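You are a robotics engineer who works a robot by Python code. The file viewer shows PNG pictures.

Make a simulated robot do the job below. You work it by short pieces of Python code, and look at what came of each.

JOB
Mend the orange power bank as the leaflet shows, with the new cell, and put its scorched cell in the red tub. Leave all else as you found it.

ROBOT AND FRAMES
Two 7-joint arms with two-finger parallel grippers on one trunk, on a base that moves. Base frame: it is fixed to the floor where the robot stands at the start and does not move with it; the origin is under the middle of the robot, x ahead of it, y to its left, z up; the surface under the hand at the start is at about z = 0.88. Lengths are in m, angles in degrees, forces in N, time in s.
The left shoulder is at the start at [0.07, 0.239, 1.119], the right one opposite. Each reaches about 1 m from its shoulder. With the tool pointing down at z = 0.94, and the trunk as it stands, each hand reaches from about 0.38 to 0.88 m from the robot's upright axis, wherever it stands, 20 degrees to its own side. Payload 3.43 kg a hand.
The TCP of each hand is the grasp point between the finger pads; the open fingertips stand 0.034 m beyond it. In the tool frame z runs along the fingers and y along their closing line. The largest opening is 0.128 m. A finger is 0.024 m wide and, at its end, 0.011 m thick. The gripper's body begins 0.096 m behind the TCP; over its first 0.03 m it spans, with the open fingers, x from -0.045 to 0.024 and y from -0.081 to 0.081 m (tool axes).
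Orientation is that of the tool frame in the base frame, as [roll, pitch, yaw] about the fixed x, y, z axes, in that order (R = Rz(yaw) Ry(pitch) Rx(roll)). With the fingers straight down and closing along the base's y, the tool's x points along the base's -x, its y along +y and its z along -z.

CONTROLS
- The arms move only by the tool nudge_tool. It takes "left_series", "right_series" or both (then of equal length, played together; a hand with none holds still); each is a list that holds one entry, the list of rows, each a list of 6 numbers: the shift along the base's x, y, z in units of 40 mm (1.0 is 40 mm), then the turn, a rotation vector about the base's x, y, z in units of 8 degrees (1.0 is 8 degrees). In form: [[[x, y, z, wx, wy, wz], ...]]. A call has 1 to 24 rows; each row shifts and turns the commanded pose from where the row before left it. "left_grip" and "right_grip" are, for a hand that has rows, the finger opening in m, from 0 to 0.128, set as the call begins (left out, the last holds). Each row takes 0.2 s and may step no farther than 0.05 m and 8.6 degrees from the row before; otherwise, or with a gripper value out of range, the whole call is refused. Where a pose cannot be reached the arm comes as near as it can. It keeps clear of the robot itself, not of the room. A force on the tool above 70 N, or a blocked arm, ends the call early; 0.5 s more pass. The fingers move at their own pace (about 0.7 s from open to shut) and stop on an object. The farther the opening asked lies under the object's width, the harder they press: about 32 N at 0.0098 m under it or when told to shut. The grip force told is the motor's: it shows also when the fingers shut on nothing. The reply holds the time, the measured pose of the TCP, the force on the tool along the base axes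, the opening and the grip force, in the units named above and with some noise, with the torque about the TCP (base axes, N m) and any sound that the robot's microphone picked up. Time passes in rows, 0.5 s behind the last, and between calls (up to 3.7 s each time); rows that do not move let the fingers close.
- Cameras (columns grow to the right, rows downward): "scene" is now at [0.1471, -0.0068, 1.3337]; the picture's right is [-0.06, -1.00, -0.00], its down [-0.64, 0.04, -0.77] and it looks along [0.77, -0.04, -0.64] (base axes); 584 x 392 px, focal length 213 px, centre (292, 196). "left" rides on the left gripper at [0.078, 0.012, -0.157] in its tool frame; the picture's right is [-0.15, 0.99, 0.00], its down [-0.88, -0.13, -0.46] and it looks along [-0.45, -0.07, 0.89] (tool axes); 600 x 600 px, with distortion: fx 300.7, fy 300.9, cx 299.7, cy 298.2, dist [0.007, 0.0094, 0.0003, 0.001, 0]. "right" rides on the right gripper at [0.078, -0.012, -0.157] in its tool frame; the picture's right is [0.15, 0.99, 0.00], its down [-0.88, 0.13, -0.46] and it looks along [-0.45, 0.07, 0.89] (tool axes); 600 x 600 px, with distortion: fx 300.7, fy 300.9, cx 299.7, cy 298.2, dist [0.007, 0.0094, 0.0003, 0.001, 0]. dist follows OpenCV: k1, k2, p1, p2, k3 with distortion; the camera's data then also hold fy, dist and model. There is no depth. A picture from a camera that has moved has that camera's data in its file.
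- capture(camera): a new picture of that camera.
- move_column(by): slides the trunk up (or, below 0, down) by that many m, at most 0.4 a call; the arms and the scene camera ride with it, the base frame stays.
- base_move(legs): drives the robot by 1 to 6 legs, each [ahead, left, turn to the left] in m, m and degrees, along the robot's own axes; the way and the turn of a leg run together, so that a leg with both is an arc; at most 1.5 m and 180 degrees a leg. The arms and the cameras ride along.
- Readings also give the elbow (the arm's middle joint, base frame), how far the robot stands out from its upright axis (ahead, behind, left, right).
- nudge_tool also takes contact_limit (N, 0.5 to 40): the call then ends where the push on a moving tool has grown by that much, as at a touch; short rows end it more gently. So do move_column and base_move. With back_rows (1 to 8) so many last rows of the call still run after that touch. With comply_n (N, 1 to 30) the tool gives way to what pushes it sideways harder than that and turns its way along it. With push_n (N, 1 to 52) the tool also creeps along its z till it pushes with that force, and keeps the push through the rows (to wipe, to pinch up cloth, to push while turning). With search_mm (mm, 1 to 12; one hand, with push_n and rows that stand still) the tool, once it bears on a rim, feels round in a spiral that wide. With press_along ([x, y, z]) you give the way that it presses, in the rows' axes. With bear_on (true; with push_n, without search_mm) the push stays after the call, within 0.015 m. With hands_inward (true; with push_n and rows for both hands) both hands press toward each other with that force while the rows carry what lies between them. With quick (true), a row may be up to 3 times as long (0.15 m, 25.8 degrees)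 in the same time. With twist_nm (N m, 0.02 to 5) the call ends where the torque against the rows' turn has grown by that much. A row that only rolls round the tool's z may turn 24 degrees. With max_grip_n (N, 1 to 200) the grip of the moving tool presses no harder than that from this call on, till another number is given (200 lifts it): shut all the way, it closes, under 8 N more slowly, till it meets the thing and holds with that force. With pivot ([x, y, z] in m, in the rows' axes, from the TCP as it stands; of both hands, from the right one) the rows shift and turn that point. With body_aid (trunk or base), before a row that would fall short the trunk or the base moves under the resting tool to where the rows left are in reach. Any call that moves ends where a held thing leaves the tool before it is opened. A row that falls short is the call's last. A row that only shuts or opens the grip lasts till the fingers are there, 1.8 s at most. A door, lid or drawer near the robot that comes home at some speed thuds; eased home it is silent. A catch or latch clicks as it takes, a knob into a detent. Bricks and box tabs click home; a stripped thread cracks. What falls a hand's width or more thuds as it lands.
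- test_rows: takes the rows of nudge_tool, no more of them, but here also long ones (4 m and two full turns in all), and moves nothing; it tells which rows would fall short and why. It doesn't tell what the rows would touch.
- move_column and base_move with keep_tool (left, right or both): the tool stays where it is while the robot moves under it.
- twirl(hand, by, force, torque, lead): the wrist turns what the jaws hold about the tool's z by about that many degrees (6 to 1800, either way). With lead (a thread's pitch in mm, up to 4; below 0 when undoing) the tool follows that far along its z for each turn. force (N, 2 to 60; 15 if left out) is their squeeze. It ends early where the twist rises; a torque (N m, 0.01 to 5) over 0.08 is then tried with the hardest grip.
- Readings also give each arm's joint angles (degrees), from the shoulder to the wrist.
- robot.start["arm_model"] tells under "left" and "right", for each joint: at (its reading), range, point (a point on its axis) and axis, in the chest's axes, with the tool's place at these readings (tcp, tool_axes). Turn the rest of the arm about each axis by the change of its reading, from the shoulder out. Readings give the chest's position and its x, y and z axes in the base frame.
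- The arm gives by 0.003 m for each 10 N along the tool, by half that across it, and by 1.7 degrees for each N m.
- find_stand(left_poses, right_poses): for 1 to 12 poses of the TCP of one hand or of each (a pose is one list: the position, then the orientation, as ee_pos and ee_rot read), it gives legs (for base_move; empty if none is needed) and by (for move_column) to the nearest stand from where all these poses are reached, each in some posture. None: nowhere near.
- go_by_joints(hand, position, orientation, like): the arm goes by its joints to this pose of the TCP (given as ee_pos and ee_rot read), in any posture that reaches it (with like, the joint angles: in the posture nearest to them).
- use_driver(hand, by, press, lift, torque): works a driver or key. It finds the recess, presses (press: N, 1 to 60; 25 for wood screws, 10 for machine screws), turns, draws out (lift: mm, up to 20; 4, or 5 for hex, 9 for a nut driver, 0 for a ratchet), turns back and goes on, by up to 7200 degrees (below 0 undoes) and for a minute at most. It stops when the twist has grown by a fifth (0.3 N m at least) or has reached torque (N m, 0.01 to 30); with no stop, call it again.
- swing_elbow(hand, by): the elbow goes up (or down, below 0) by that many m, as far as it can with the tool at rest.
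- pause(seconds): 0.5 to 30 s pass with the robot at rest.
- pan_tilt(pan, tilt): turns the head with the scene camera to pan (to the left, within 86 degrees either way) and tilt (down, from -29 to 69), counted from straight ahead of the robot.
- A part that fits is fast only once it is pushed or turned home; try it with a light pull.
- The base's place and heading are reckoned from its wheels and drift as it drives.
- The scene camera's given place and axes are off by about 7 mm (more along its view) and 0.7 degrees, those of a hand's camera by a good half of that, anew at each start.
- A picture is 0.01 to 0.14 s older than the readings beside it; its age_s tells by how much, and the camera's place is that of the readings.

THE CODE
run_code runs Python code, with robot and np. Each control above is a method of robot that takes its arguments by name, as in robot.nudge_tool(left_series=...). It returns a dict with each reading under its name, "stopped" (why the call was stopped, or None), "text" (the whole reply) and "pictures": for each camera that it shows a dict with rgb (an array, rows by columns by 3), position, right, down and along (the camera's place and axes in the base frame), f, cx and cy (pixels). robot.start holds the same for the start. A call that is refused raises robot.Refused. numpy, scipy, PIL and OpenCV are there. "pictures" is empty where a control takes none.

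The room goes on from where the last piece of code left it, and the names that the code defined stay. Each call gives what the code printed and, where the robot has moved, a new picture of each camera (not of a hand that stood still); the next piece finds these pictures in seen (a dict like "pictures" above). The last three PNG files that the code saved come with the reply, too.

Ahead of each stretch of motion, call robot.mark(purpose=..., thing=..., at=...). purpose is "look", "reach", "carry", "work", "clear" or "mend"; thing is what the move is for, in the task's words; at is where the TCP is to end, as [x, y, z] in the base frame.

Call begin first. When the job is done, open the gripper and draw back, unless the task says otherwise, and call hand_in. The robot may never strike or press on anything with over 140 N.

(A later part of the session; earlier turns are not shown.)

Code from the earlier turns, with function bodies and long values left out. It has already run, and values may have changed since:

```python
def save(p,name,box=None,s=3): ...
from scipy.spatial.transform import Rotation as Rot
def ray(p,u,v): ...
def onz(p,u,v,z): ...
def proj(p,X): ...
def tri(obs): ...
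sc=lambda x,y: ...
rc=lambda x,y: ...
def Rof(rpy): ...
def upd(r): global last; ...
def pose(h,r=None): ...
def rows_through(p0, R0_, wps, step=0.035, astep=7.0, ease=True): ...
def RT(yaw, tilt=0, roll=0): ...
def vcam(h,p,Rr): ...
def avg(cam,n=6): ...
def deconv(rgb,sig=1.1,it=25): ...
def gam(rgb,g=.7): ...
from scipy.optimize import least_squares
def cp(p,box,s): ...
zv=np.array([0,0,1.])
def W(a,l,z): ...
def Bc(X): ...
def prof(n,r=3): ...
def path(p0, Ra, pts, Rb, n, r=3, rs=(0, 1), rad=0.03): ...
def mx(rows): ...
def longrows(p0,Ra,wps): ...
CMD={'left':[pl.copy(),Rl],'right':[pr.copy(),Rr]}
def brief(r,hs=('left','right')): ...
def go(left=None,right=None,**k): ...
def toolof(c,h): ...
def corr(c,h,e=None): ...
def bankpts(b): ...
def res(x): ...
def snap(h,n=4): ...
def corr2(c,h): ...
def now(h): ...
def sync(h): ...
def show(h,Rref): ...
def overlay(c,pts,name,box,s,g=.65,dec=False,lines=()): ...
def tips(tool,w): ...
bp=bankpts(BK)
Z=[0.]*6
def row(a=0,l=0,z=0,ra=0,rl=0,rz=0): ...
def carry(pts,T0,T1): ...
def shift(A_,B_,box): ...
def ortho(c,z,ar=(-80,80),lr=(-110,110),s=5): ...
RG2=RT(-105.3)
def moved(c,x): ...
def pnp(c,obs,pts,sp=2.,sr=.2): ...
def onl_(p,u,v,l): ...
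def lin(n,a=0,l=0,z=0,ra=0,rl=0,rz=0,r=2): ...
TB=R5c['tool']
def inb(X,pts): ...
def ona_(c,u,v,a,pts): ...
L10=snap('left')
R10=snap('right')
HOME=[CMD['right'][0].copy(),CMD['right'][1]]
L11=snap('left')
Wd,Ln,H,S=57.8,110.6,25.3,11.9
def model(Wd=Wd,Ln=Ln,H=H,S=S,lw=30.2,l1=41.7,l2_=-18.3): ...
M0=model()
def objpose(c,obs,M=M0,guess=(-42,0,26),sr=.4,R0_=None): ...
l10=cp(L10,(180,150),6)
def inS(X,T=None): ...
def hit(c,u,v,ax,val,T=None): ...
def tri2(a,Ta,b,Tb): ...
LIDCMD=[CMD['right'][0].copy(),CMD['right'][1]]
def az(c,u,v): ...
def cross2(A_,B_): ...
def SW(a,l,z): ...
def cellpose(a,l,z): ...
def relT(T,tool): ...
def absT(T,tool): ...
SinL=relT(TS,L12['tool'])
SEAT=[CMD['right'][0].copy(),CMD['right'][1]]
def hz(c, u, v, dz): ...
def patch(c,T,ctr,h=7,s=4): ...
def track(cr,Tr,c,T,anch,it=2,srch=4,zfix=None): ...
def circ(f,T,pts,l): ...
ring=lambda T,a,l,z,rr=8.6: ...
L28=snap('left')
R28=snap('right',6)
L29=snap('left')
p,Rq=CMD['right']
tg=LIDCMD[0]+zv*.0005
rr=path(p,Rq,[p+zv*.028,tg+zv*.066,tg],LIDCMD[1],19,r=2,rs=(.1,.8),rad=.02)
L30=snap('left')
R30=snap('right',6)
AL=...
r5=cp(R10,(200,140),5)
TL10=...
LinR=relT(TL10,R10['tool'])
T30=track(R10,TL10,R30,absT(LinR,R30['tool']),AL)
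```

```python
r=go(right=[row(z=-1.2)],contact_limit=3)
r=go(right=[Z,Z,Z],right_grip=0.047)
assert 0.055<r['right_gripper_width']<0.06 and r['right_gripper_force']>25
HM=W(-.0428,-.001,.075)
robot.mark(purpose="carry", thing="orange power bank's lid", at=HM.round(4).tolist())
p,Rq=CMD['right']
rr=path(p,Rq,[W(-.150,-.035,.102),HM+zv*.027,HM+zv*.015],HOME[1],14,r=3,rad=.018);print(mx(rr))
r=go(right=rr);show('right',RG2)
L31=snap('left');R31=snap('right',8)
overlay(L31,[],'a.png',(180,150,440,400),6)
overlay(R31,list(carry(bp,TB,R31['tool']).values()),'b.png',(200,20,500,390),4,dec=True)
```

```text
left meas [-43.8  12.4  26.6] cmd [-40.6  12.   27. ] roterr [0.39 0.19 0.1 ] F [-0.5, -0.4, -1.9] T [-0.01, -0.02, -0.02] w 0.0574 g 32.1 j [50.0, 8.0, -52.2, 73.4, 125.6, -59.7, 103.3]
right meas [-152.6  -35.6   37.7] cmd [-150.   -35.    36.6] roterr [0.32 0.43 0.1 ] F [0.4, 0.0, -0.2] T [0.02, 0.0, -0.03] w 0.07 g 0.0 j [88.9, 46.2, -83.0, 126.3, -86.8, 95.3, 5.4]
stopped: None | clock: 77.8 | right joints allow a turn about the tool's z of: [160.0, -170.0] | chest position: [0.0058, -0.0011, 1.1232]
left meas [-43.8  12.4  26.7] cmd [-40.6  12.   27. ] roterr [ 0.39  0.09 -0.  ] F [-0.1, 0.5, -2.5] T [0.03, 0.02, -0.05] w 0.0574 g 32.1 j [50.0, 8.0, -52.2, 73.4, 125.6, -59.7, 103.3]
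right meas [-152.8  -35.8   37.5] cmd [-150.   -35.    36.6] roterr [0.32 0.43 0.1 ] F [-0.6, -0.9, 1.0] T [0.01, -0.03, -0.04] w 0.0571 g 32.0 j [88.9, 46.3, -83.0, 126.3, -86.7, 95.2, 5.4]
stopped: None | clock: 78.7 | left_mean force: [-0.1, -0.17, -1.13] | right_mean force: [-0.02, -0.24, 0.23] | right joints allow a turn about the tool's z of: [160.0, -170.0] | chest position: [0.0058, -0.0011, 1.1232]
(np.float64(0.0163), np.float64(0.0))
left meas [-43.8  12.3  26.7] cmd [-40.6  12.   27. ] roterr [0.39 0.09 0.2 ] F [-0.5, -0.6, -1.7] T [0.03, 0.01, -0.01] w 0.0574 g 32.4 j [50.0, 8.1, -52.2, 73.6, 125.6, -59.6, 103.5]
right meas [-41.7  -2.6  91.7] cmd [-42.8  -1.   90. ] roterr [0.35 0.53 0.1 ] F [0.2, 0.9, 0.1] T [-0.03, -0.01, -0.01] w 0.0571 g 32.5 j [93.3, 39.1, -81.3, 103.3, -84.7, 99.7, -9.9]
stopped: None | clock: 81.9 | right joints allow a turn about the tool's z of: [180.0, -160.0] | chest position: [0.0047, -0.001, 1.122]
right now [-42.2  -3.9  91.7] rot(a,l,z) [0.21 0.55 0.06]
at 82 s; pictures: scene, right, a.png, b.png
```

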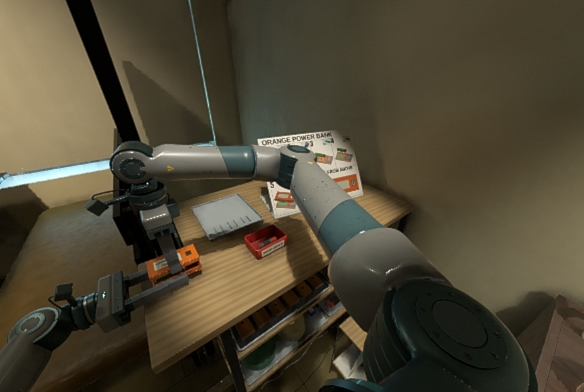

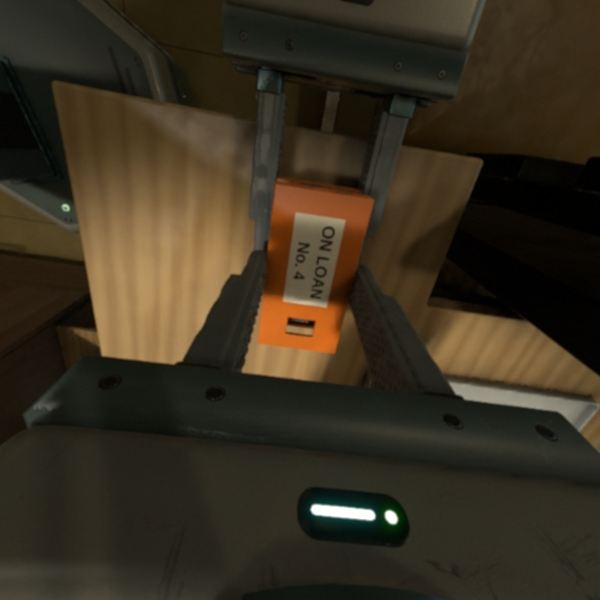

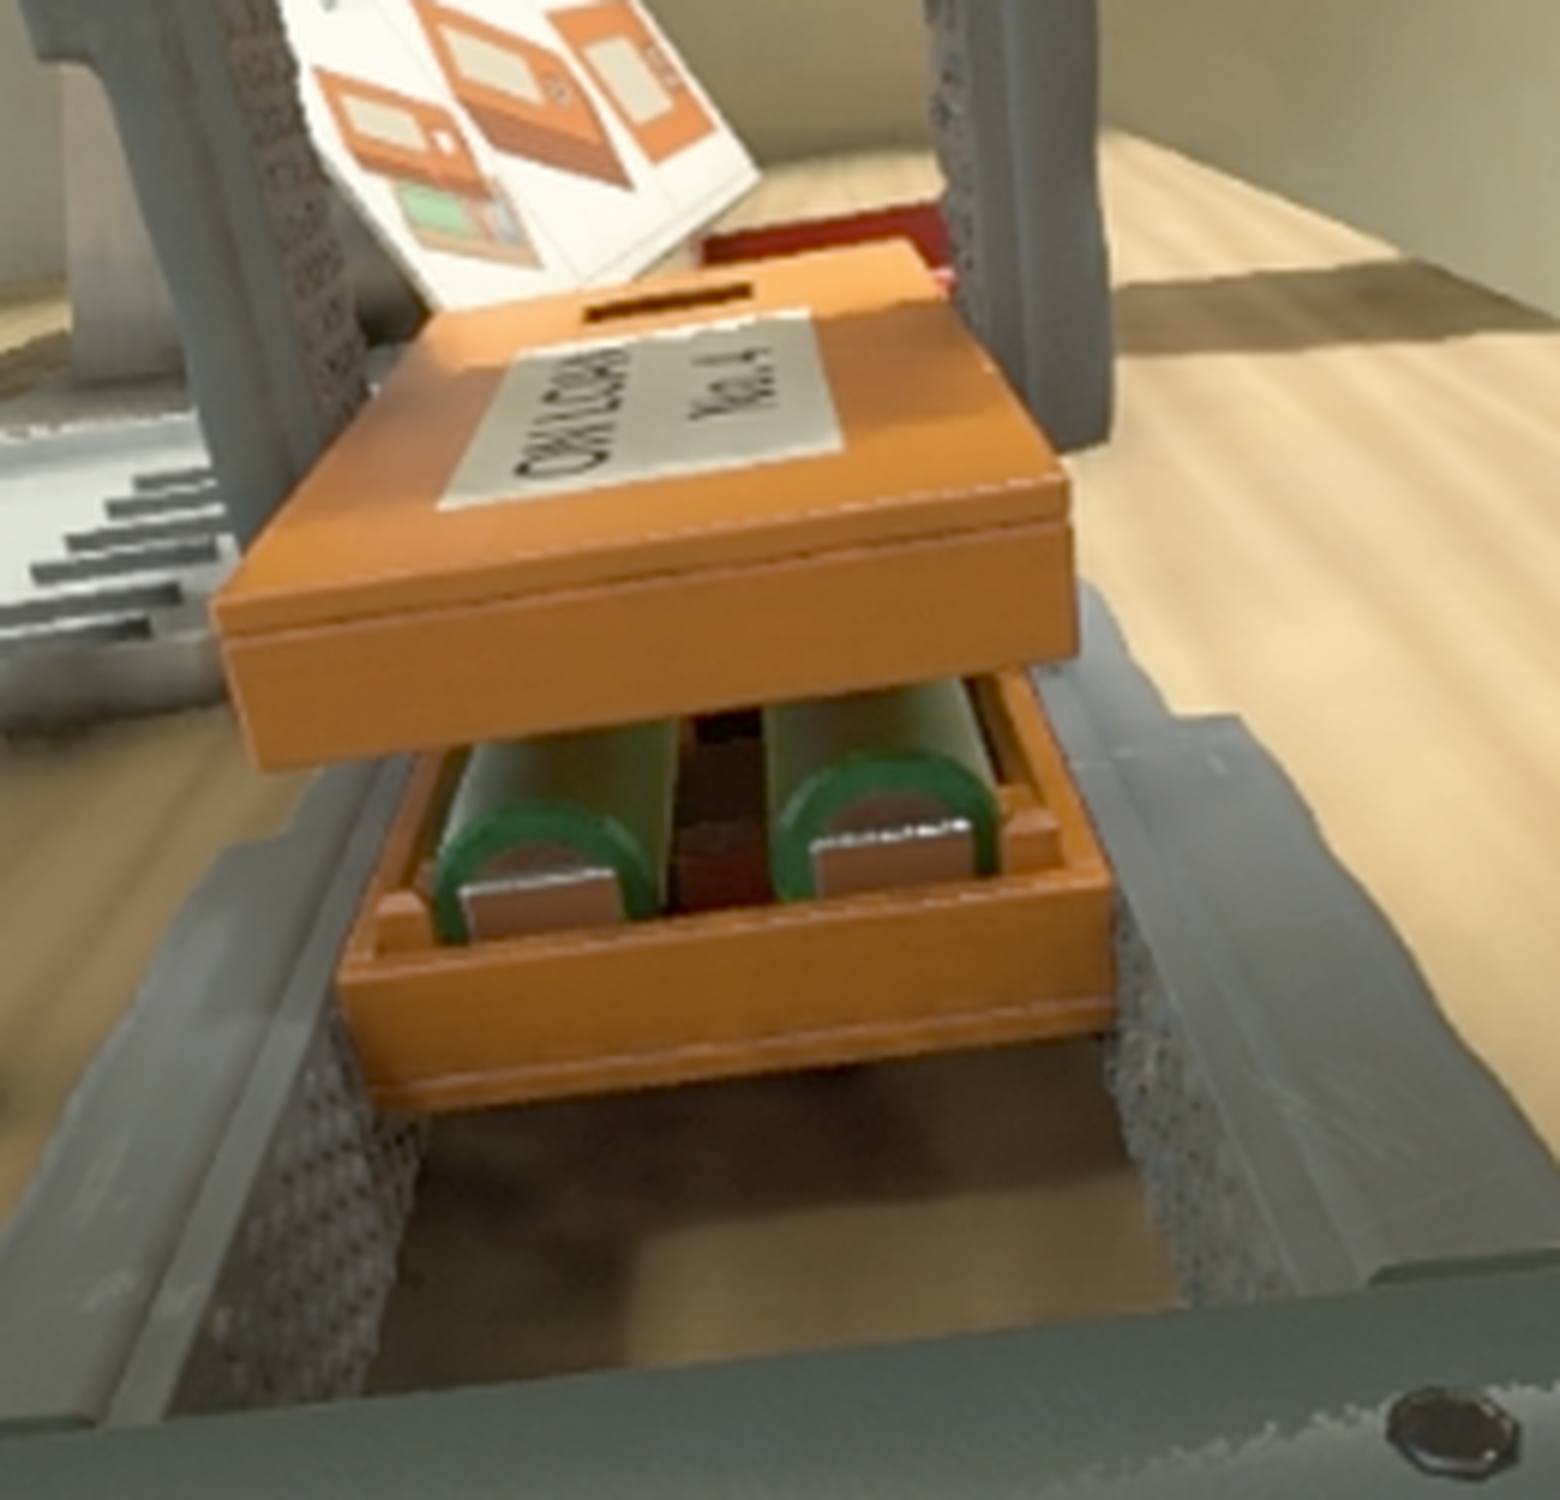

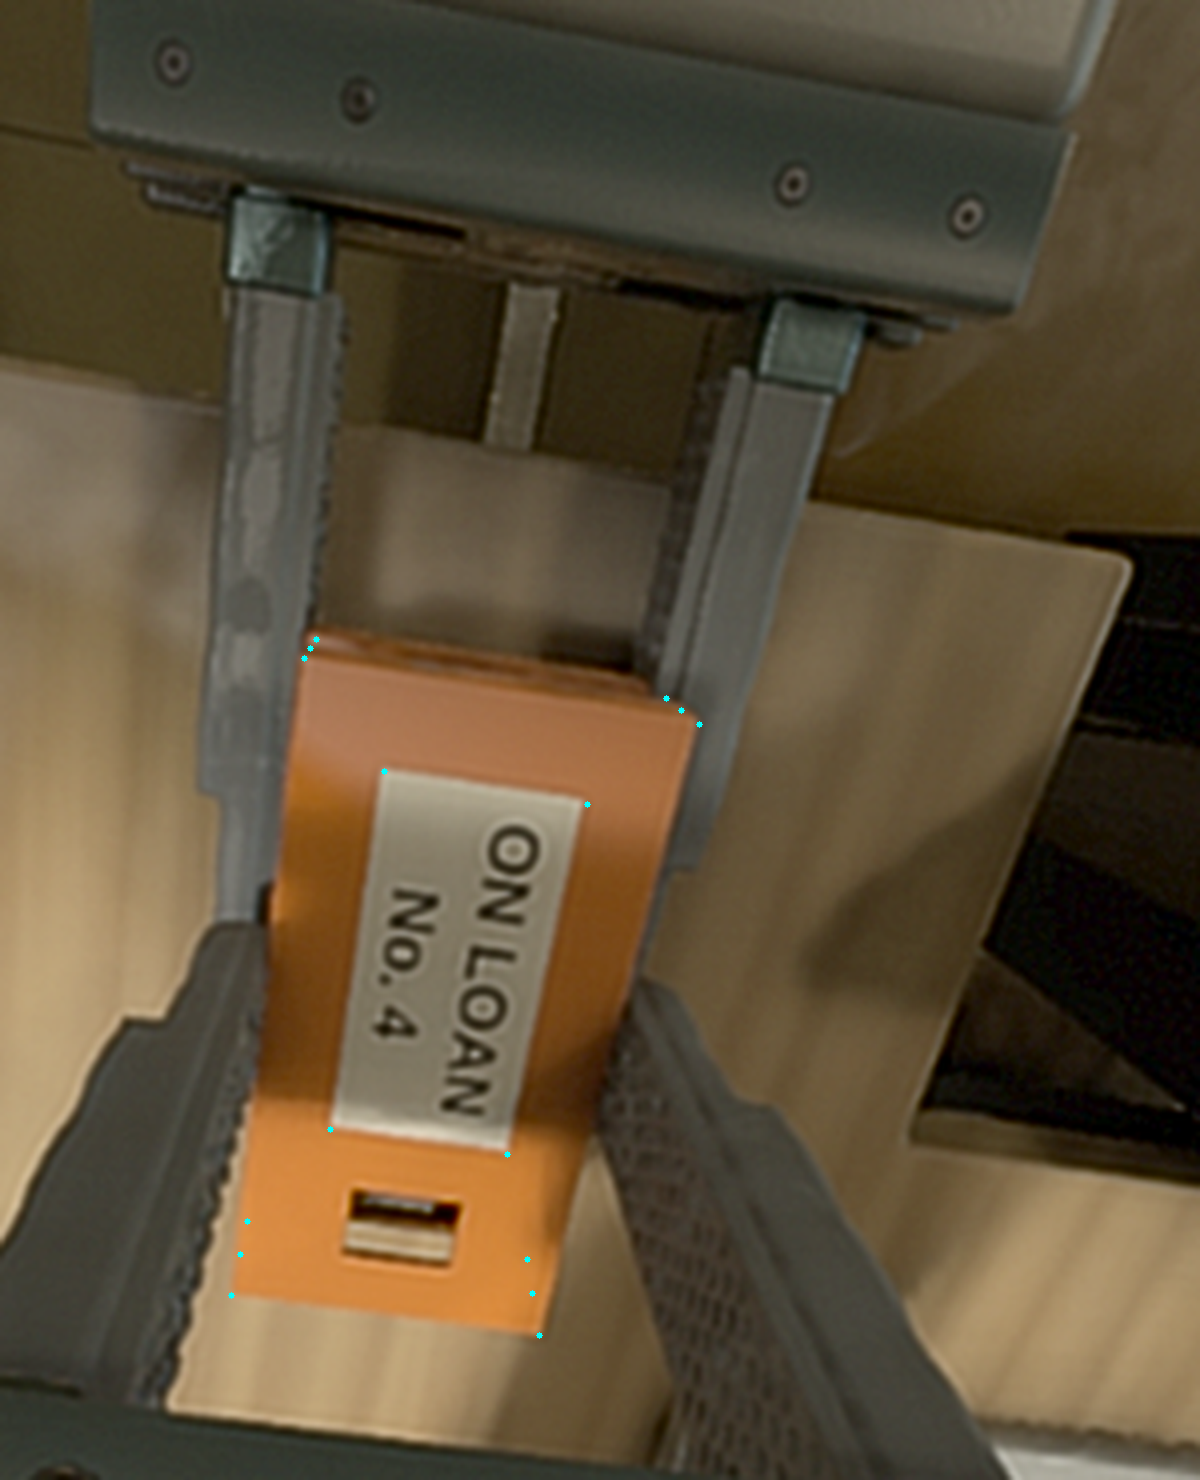

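```python
TS10=absT(SinL,L10['tool'])
refpx=dict(NL=(1102,709),FL=(290,822),NR=(934,376),FR=(482,448),lNL=(888,663),lFL=(498,717),lNR=(842,466),lFR=(560,506),sNL=(1110,875),sFL=(334,977),gN=(1105,750),gF=(301,858))
ML={}
for k,q in refpx.items():
    ML[k]=hit(*l10(*q),1,Ln/2,TS10) if k in('NL','FL','sNL','sFL','gN','gF') else hit(*l10(*q),1,M0[k][1],TS10)
def lidoff(c,px):
    f=cp(c,(180,150),6);Ts=absT(SinL,c['tool'])
    def res(x):
        Rq=Rot.from_rotvec(x[3:],degrees=True)
        return np.r_[np.concatenate([(proj(c,Ts[0]+Ts[1].apply(Rq.apply(ML[k]-[0,0,12])+[0,0,12]+x[:3])/1000)[0]-f(*q)[1:])/.35 for k,q in px.items()]),x[3:]/.6]
    s_=least_squares(res,np.r_[0,0,10.,0,0,0]);print('lid off',s_.x.round(2),'rms',(np.sqrt(np.mean(s_.fun**2))*.35).round(2));return s_.x
lidoff(L11,dict(NL=(1091,564),FL=(248,685),NR=(924,290),FR=(461,361),lNL=(871,528),lFL=(470,586),lNR=(828,366),lFR=(540,409),sNL=(1101,738),sFL=(294,842),gN=(1093,606),gF=(261,720)))
lidoff(L31,dict(NL=(1068,475),FL=(209,600),NR=(906,237),FR=(436,311),lNL=(847,451),lFL=(438,510),lNR=(808,308),lFR=(518,353),sNL=(1080,657),sFL=(260,772),gN=(1071,520),gF=(222,641)))
AH=[(-37,96,13),(37,96,13),(-42,27,10),(44,27,10),(-28,55,8),(26,55,5)]
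T31=track(R10,TL10,R31,TL10,AH);T31l=track(R10,TL10,R31,absT(LinR,R31['tool']),AL)
print('by right cam',inS(T31l[0]+T31l[1].apply([0,0,.012]),T31)-[0,0,12],(T31[1].inv()*T31l[1]).as_rotvec(degrees=True).round(2))
```

```text
lid off [ 0.21 -0.38 10.5   0.06 -0.2   0.05] rms 0.32
lid off [ 1.48 -0.58 16.56 -0.01 -0.13  0.28] rms 0.31
obj [-43.63  -4.77  24.2   -0.18  -0.39  -0.6 ] rms 0.9
(-37, 96, 13) [-0.25 -0.25] 0.97 | (37, 96, 13) [-0.25  0.  ] 0.94 | (-42, 27, 10) [-0.25 -0.25] 0.9 | (44, 27, 10) [ 0.25 -0.25] 0.73 | (-28, 55, 8) [0.25 1.75] 0.74 | (26, 55, 5) [ 0.25 -0.25] 0.83 | obj [-43.7   -4.66  24.22  -0.26  -0.4   -0.63] rms 0.86
obj [-42.27  -4.82  41.79  -0.11   0.16  -0.47] rms 0.34
(-15, 41.7, 25.4) [ 0.   -0.25] 0.94 | (15, 41.7, 25.4) [-0.25  0.  ] 0.97 | (-15, -18.3, 25.4) [0.25 0.25] 0.97 | (15, -18.3, 25.4) [0.25 0.25] 0.98 | (6, 25, 25.4) [0. 0.] 0.99 | (6, 0, 25.4) [0. 0.] 0.98 | (-7, 12, 25.4) [0. 0.] 0.98 | (-28.9, -55.3, 25.3) [-0.5  -0.25] 0.73 | (28.9, -55.3, 25.3) [0. 0.] 0.91 | obj [-42.28  -4.91  41.65  -0.15   0.15  -0.4 ] rms 0.28
by right cam [ 1.7 -0.3 17.4] [0.11 0.54 0.24]
at 82 s; pictures: none, as the robot has not moved
```

```python
r=go(right=[row(a=-.9,l=.3,z=-3,rz=-.15),row(a=-.4,l=.1,z=-4.3,rz=-.1),row(z=-3),Z,Z],contact_limit=4)
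L32=snap('left');R32=snap('right',8)
Ts=absT(SinL,L32['tool'])
overlay(L32,[Ts[0]+Ts[1].apply((v+[0,0,6.3])/1000) for v in ML.values()],'a.png',(180,150,440,400),6)
AH=[(-37,96,13),(37,96,13),(-42,27,10),(44,27,10)]
T32=track(R10,TL10,R32,T31,AH);T32l=track(R10,TL10,R32,absT(LinR,R32['tool']),AL)
print('by right cam',inS(T32l[0]+T32l[1].apply([0,0,.012]),T32)-[0,0,12],(T32[1].inv()*T32l[1]).as_rotvec(degrees=True).round(2))
overlay(R32,[],'b.png',(230,140,410,370),5,dec=True)
```

```text
left meas [-43.8  12.3  26.7] cmd [-40.6  12.   27. ] roterr [ 0.39  0.09 -0.  ] F [-1.0, 0.1, -1.2] T [0.0, -0.03, -0.03] w 0.0574 g 31.6 j [50.0, 8.1, -52.2, 73.6, 125.6, -59.6, 103.5]
right meas [-43.6  -2.9  79.8] cmd [-44.1  -0.6  79.7] roterr [ 0.05  0.19 -0.05] F [-0.6, 0.6, 0.0] T [0.0, 0.0, 0.0] w 0.0571 g 32.0 j [92.6, 39.1, -81.7, 104.1, -85.6, 99.1, -8.8]
stopped: None | clock: 83.0 | left_mean force: [0.02, 0.21, -1.07] | right_mean force: [0.4, 0.09, 0.23] | right joints allow a turn about the tool's z of: [180.0, -160.0] | chest position: [0.0046, -0.001, 1.122]
obj [-43.45  -3.86  22.82   0.07  -0.09  -0.42] rms 0.11
(-37, 96, 13) [0. 0.] 0.98 | (37, 96, 13) [0. 0.] 0.95 | (-42, 27, 10) [0. 0.] 0.89 | (44, 27, 10) [0. 0.] 0.81 | obj [-43.42  -3.86  22.88   0.02  -0.02  -0.39] rms 0.05
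obj [-43.58  -3.11  29.28  -0.18  -0.18  -0.6 ] rms 0.17
(-15, 41.7, 25.4) [ 0.   -0.25] 0.95 | (15, 41.7, 25.4) [0. 0.] 0.97 | (-15, -18.3, 25.4) [0.   0.25] 0.97 | (15, -18.3, 25.4) [0.   0.25] 0.96 | (6, 25, 25.4) [0. 0.] 0.99 | (6, 0, 25.4) [0. 0.] 0.99 | (-7, 12, 25.4) [0. 0.] 0.98 | (-28.9, -55.3, 25.3) [-1.  -0.5] 0.77 | (28.9, -55.3, 25.3) [ 0.  -0.5] 0.98 | obj [-43.83  -2.94  29.86  -0.18   0.04  -0.72] rms 0.34
by right cam [-0.4  1.   7. ] [-0.2   0.06 -0.34]
at 83 s; pictures: scene, right, a.png, b.png
```

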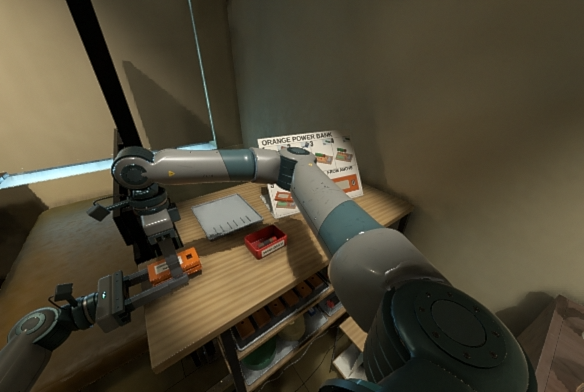

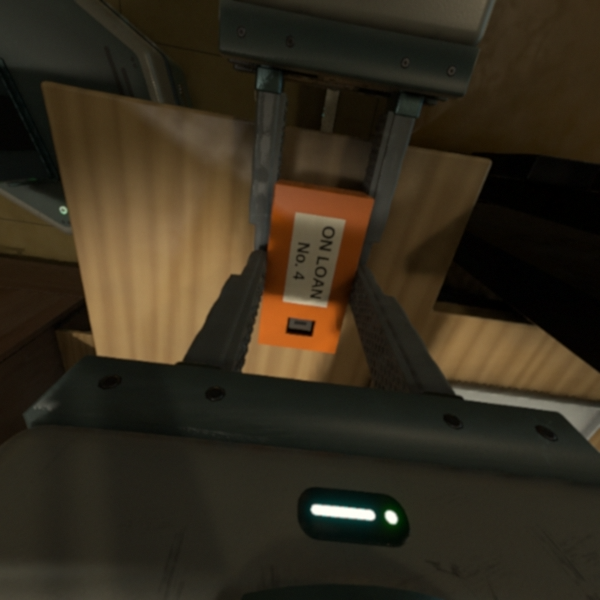

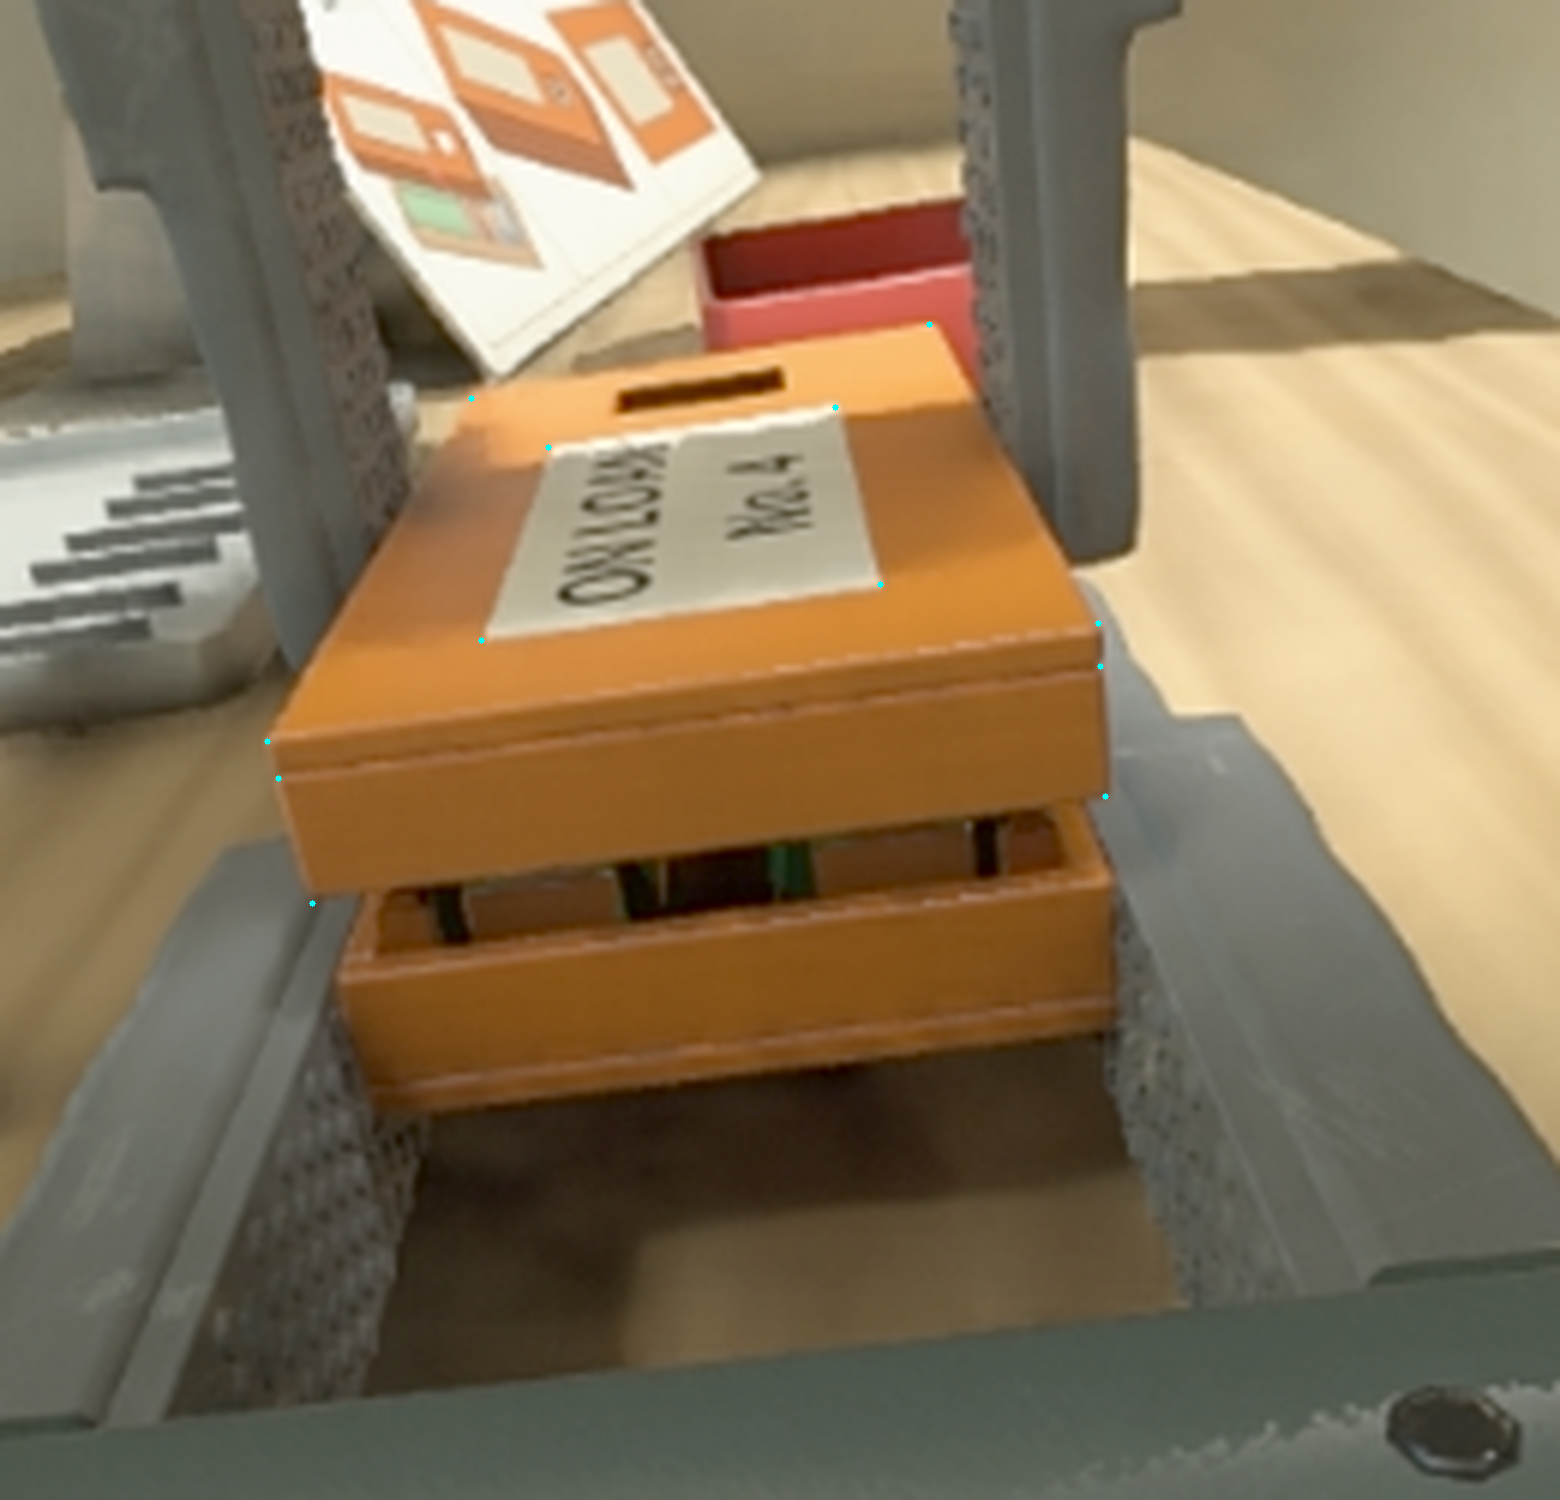

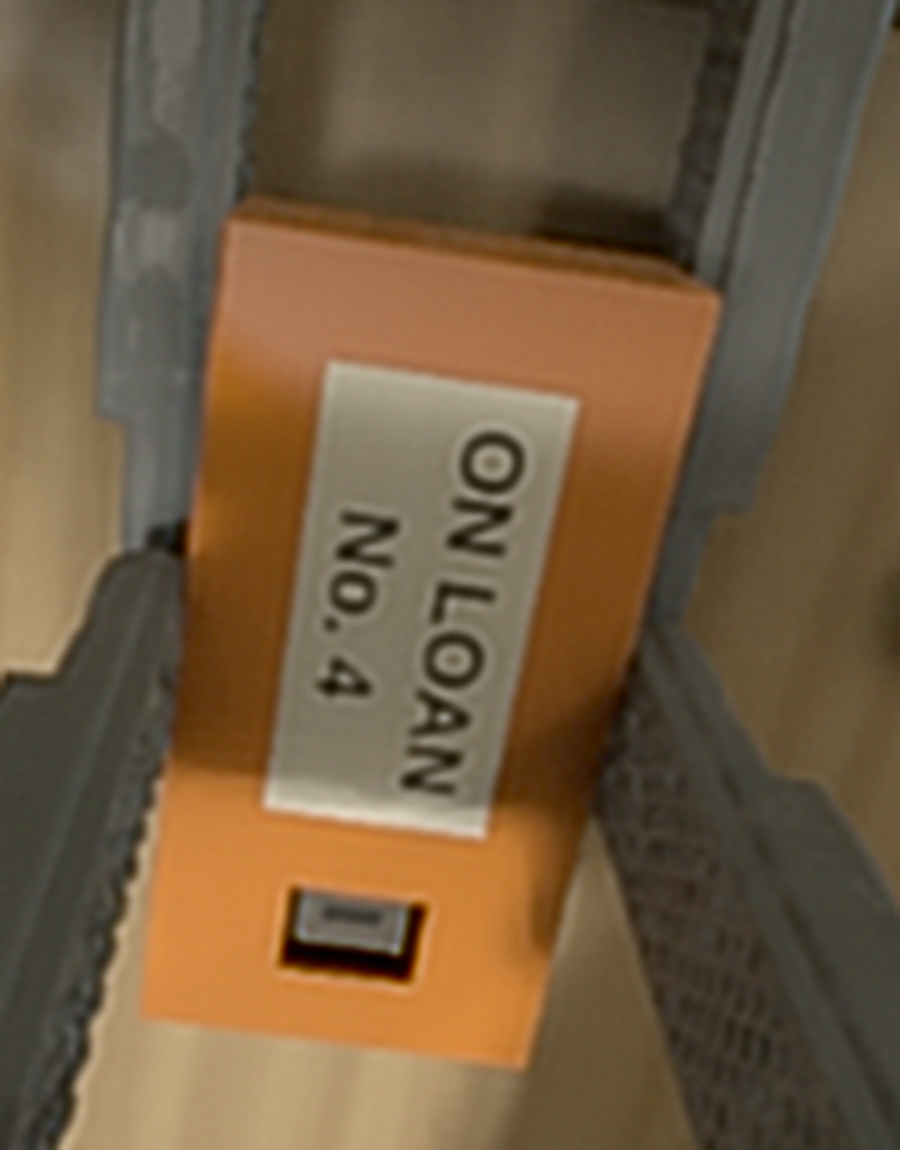

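```python
robot.mark(purpose="work", thing="orange power bank's lid", at=(HM-zv*.004).round(4).tolist())
r=go(right=[row(z=-1,l=-.35,a=.15)]+[row(z=-2)]*7+[Z,Z,Z],contact_limit=18)
L33=snap('left');R33=snap('right',6)
Ts=absT(SinL,L33['tool'])
overlay(L33,[Ts[0]+Ts[1].apply(v/1000) for v in ML.values()],'a.png',(180,150,440,400),6)
overlay(R33,[],'b.png',(230,140,410,370),5,dec=True)
```

```text
left meas [-43.9  14.1  22.1] cmd [-40.6  12.   27. ] roterr [0.66 0.02 0.1 ] F [0.5, 1.0, -16.0] T [0.15, -0.05, 0.02] w 0.0574 g 32.1 j [50.0, 8.1, -52.4, 73.4, 125.4, -59.6, 103.4]
right meas [-43.4  -2.6  72.7] cmd [-43.9  -0.9  64.7] roterr [ 0.44  0.09 -0.05] F [-1.0, -0.6, 13.9] T [0.04, 0.02, 0.01] w 0.0571 g 31.7 j [91.7, 39.5, -81.8, 104.5, -86.4, 98.3, -8.9]
stopped: None | clock: 85.4 | left_mean force: [0.4, 0.47, -14.37] | right_mean force: [-0.49, -0.67, 13.43] | right joints allow a turn about the tool's z of: [180.0, -160.0] | chest position: [0.0046, -0.0009, 1.122]
at 85 s; pictures: scene, right, left, a.png, b.png
```

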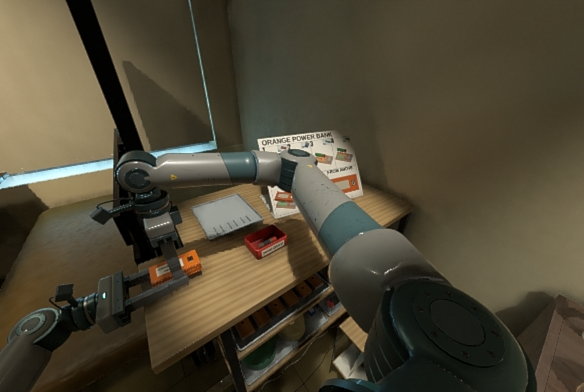

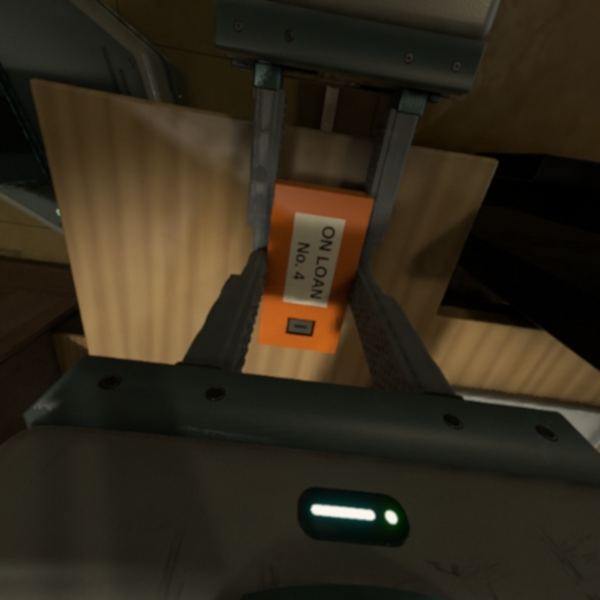

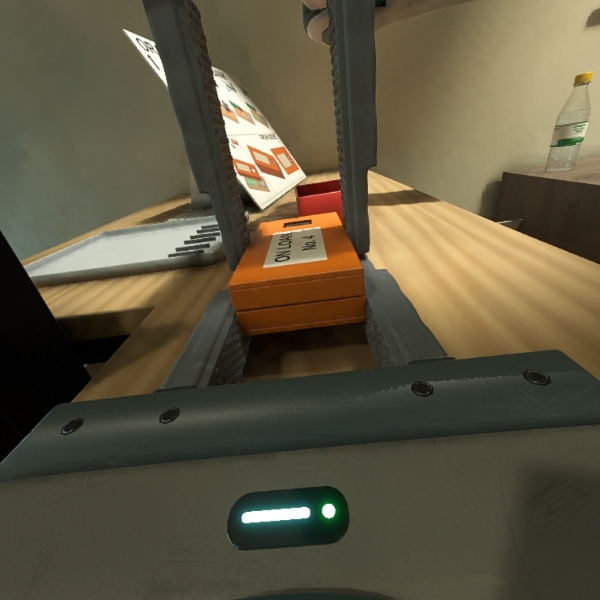

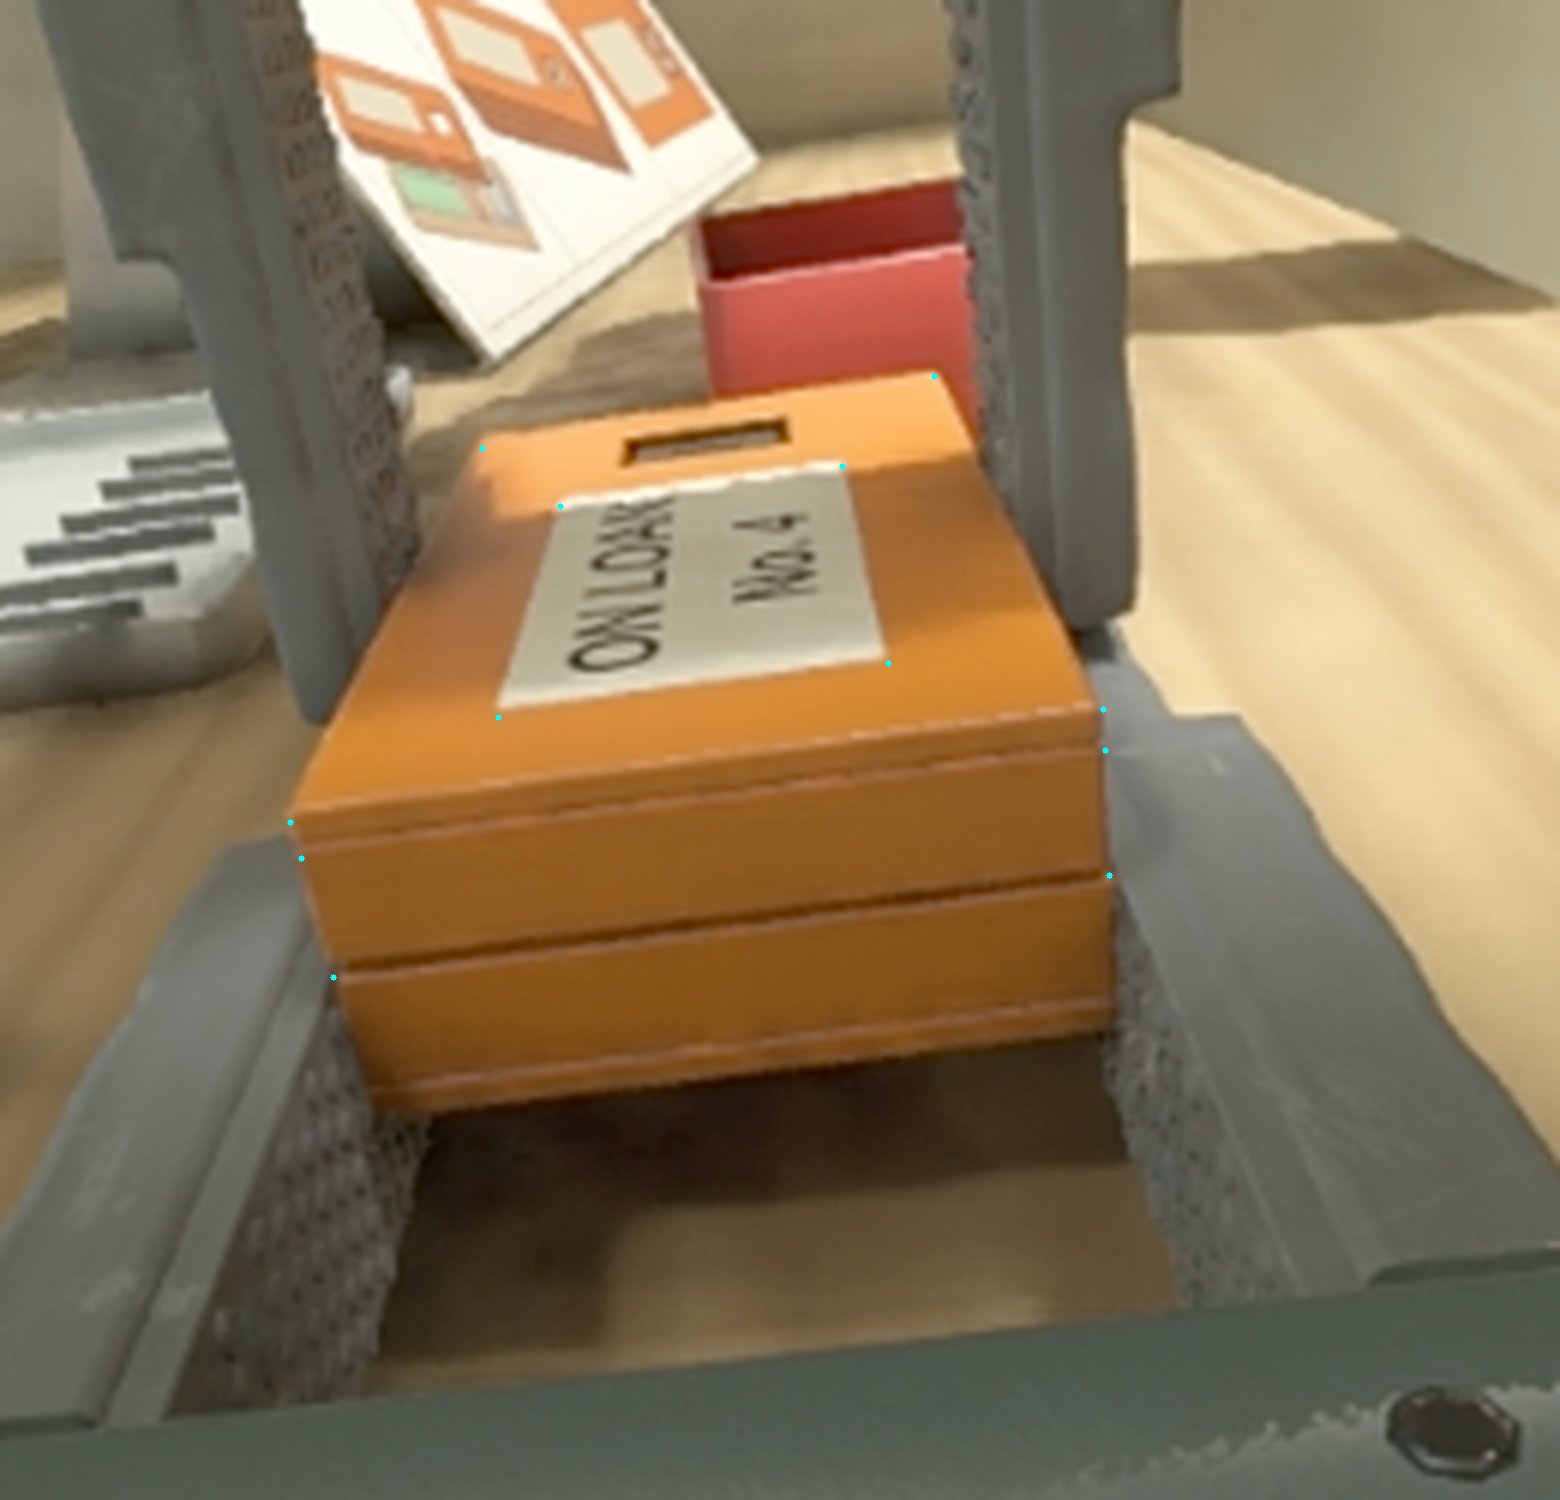

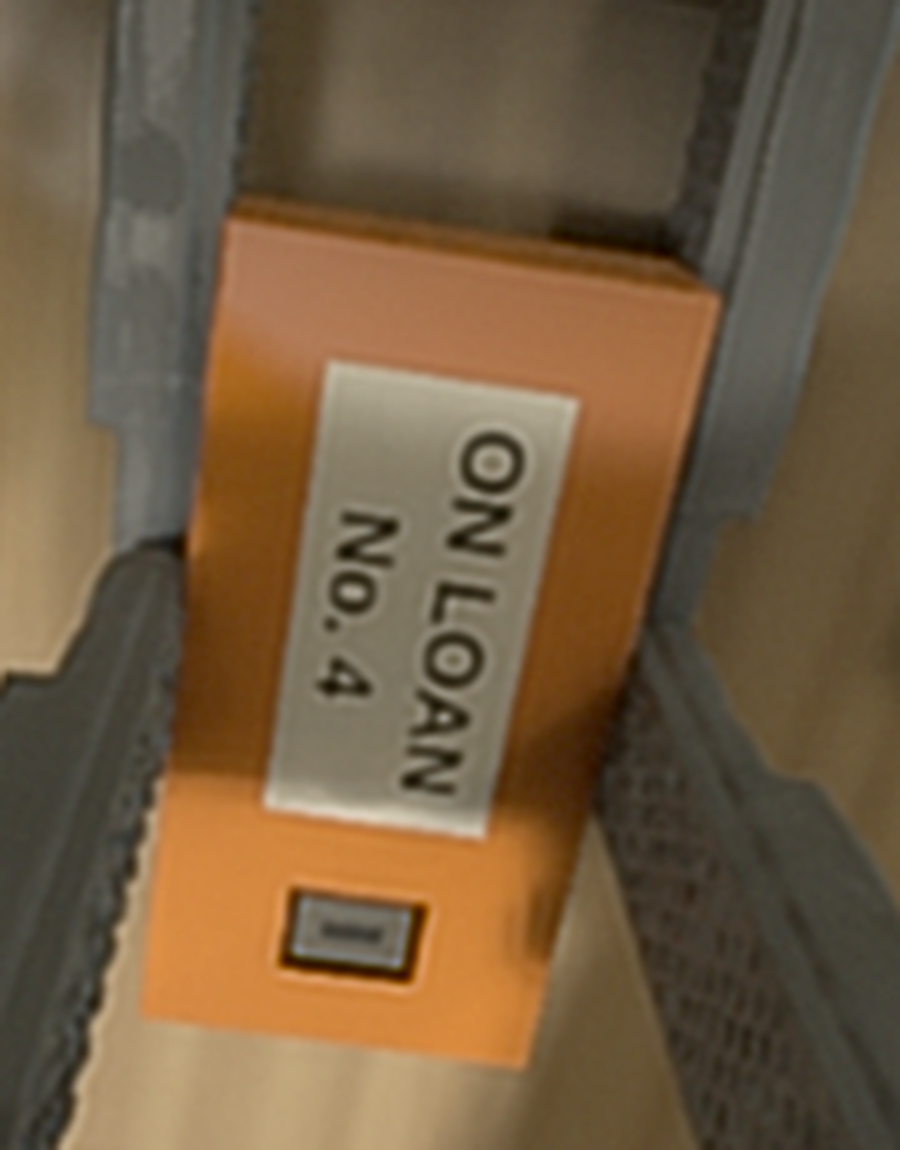

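```python
r=go(right=[row(z=-1.2)]*3+[Z,Z,Z],left=[row(z=.8)]*3+[Z,Z,Z])
L34=snap('left');R34=snap('right',6)
Ts=absT(SinL,L34['tool'])
overlay(L34,[Ts[0]+Ts[1].apply(v/1000) for v in ML.values()],'a.png',(180,150,440,400),6)
overlay(R34,[],'b.png',(230,140,410,370),5,dec=True)
```

```text
left meas [-43.   14.4  23.8] cmd [-40.6  12.   29.4] roterr [ 0.68 -0.07 -0.  ] F [0.7, 2.1, -24.4] T [0.15, -0.15, -0.03] w 0.0577 g 31.8 j [50.1, 8.1, -52.3, 73.4, 125.3, -59.6, 103.4]
right meas [-42.7  -1.9  72.6] cmd [-43.9  -0.9  61.1] roterr [ 0.75  0.1  -0.15] F [-0.8, -1.3, 21.7] T [0.15, 0.08, 0.01] w 0.0571 g 32.2 j [91.6, 39.5, -81.6, 104.5, -86.4, 98.1, -9.1]
stopped: None | clock: 86.7 | left_mean force: [0.42, 1.3, -23.15] | right_mean force: [-0.46, -1.17, 21.58] | left joints allow a turn about the tool's z of: [280.0, -90.0] | right joints allow a turn about the tool's z of: [180.0, -160.0] | chest position: [0.0046, -0.0009, 1.122] | heard: snap
at 87 s; pictures: scene, left, a.png, b.png
```

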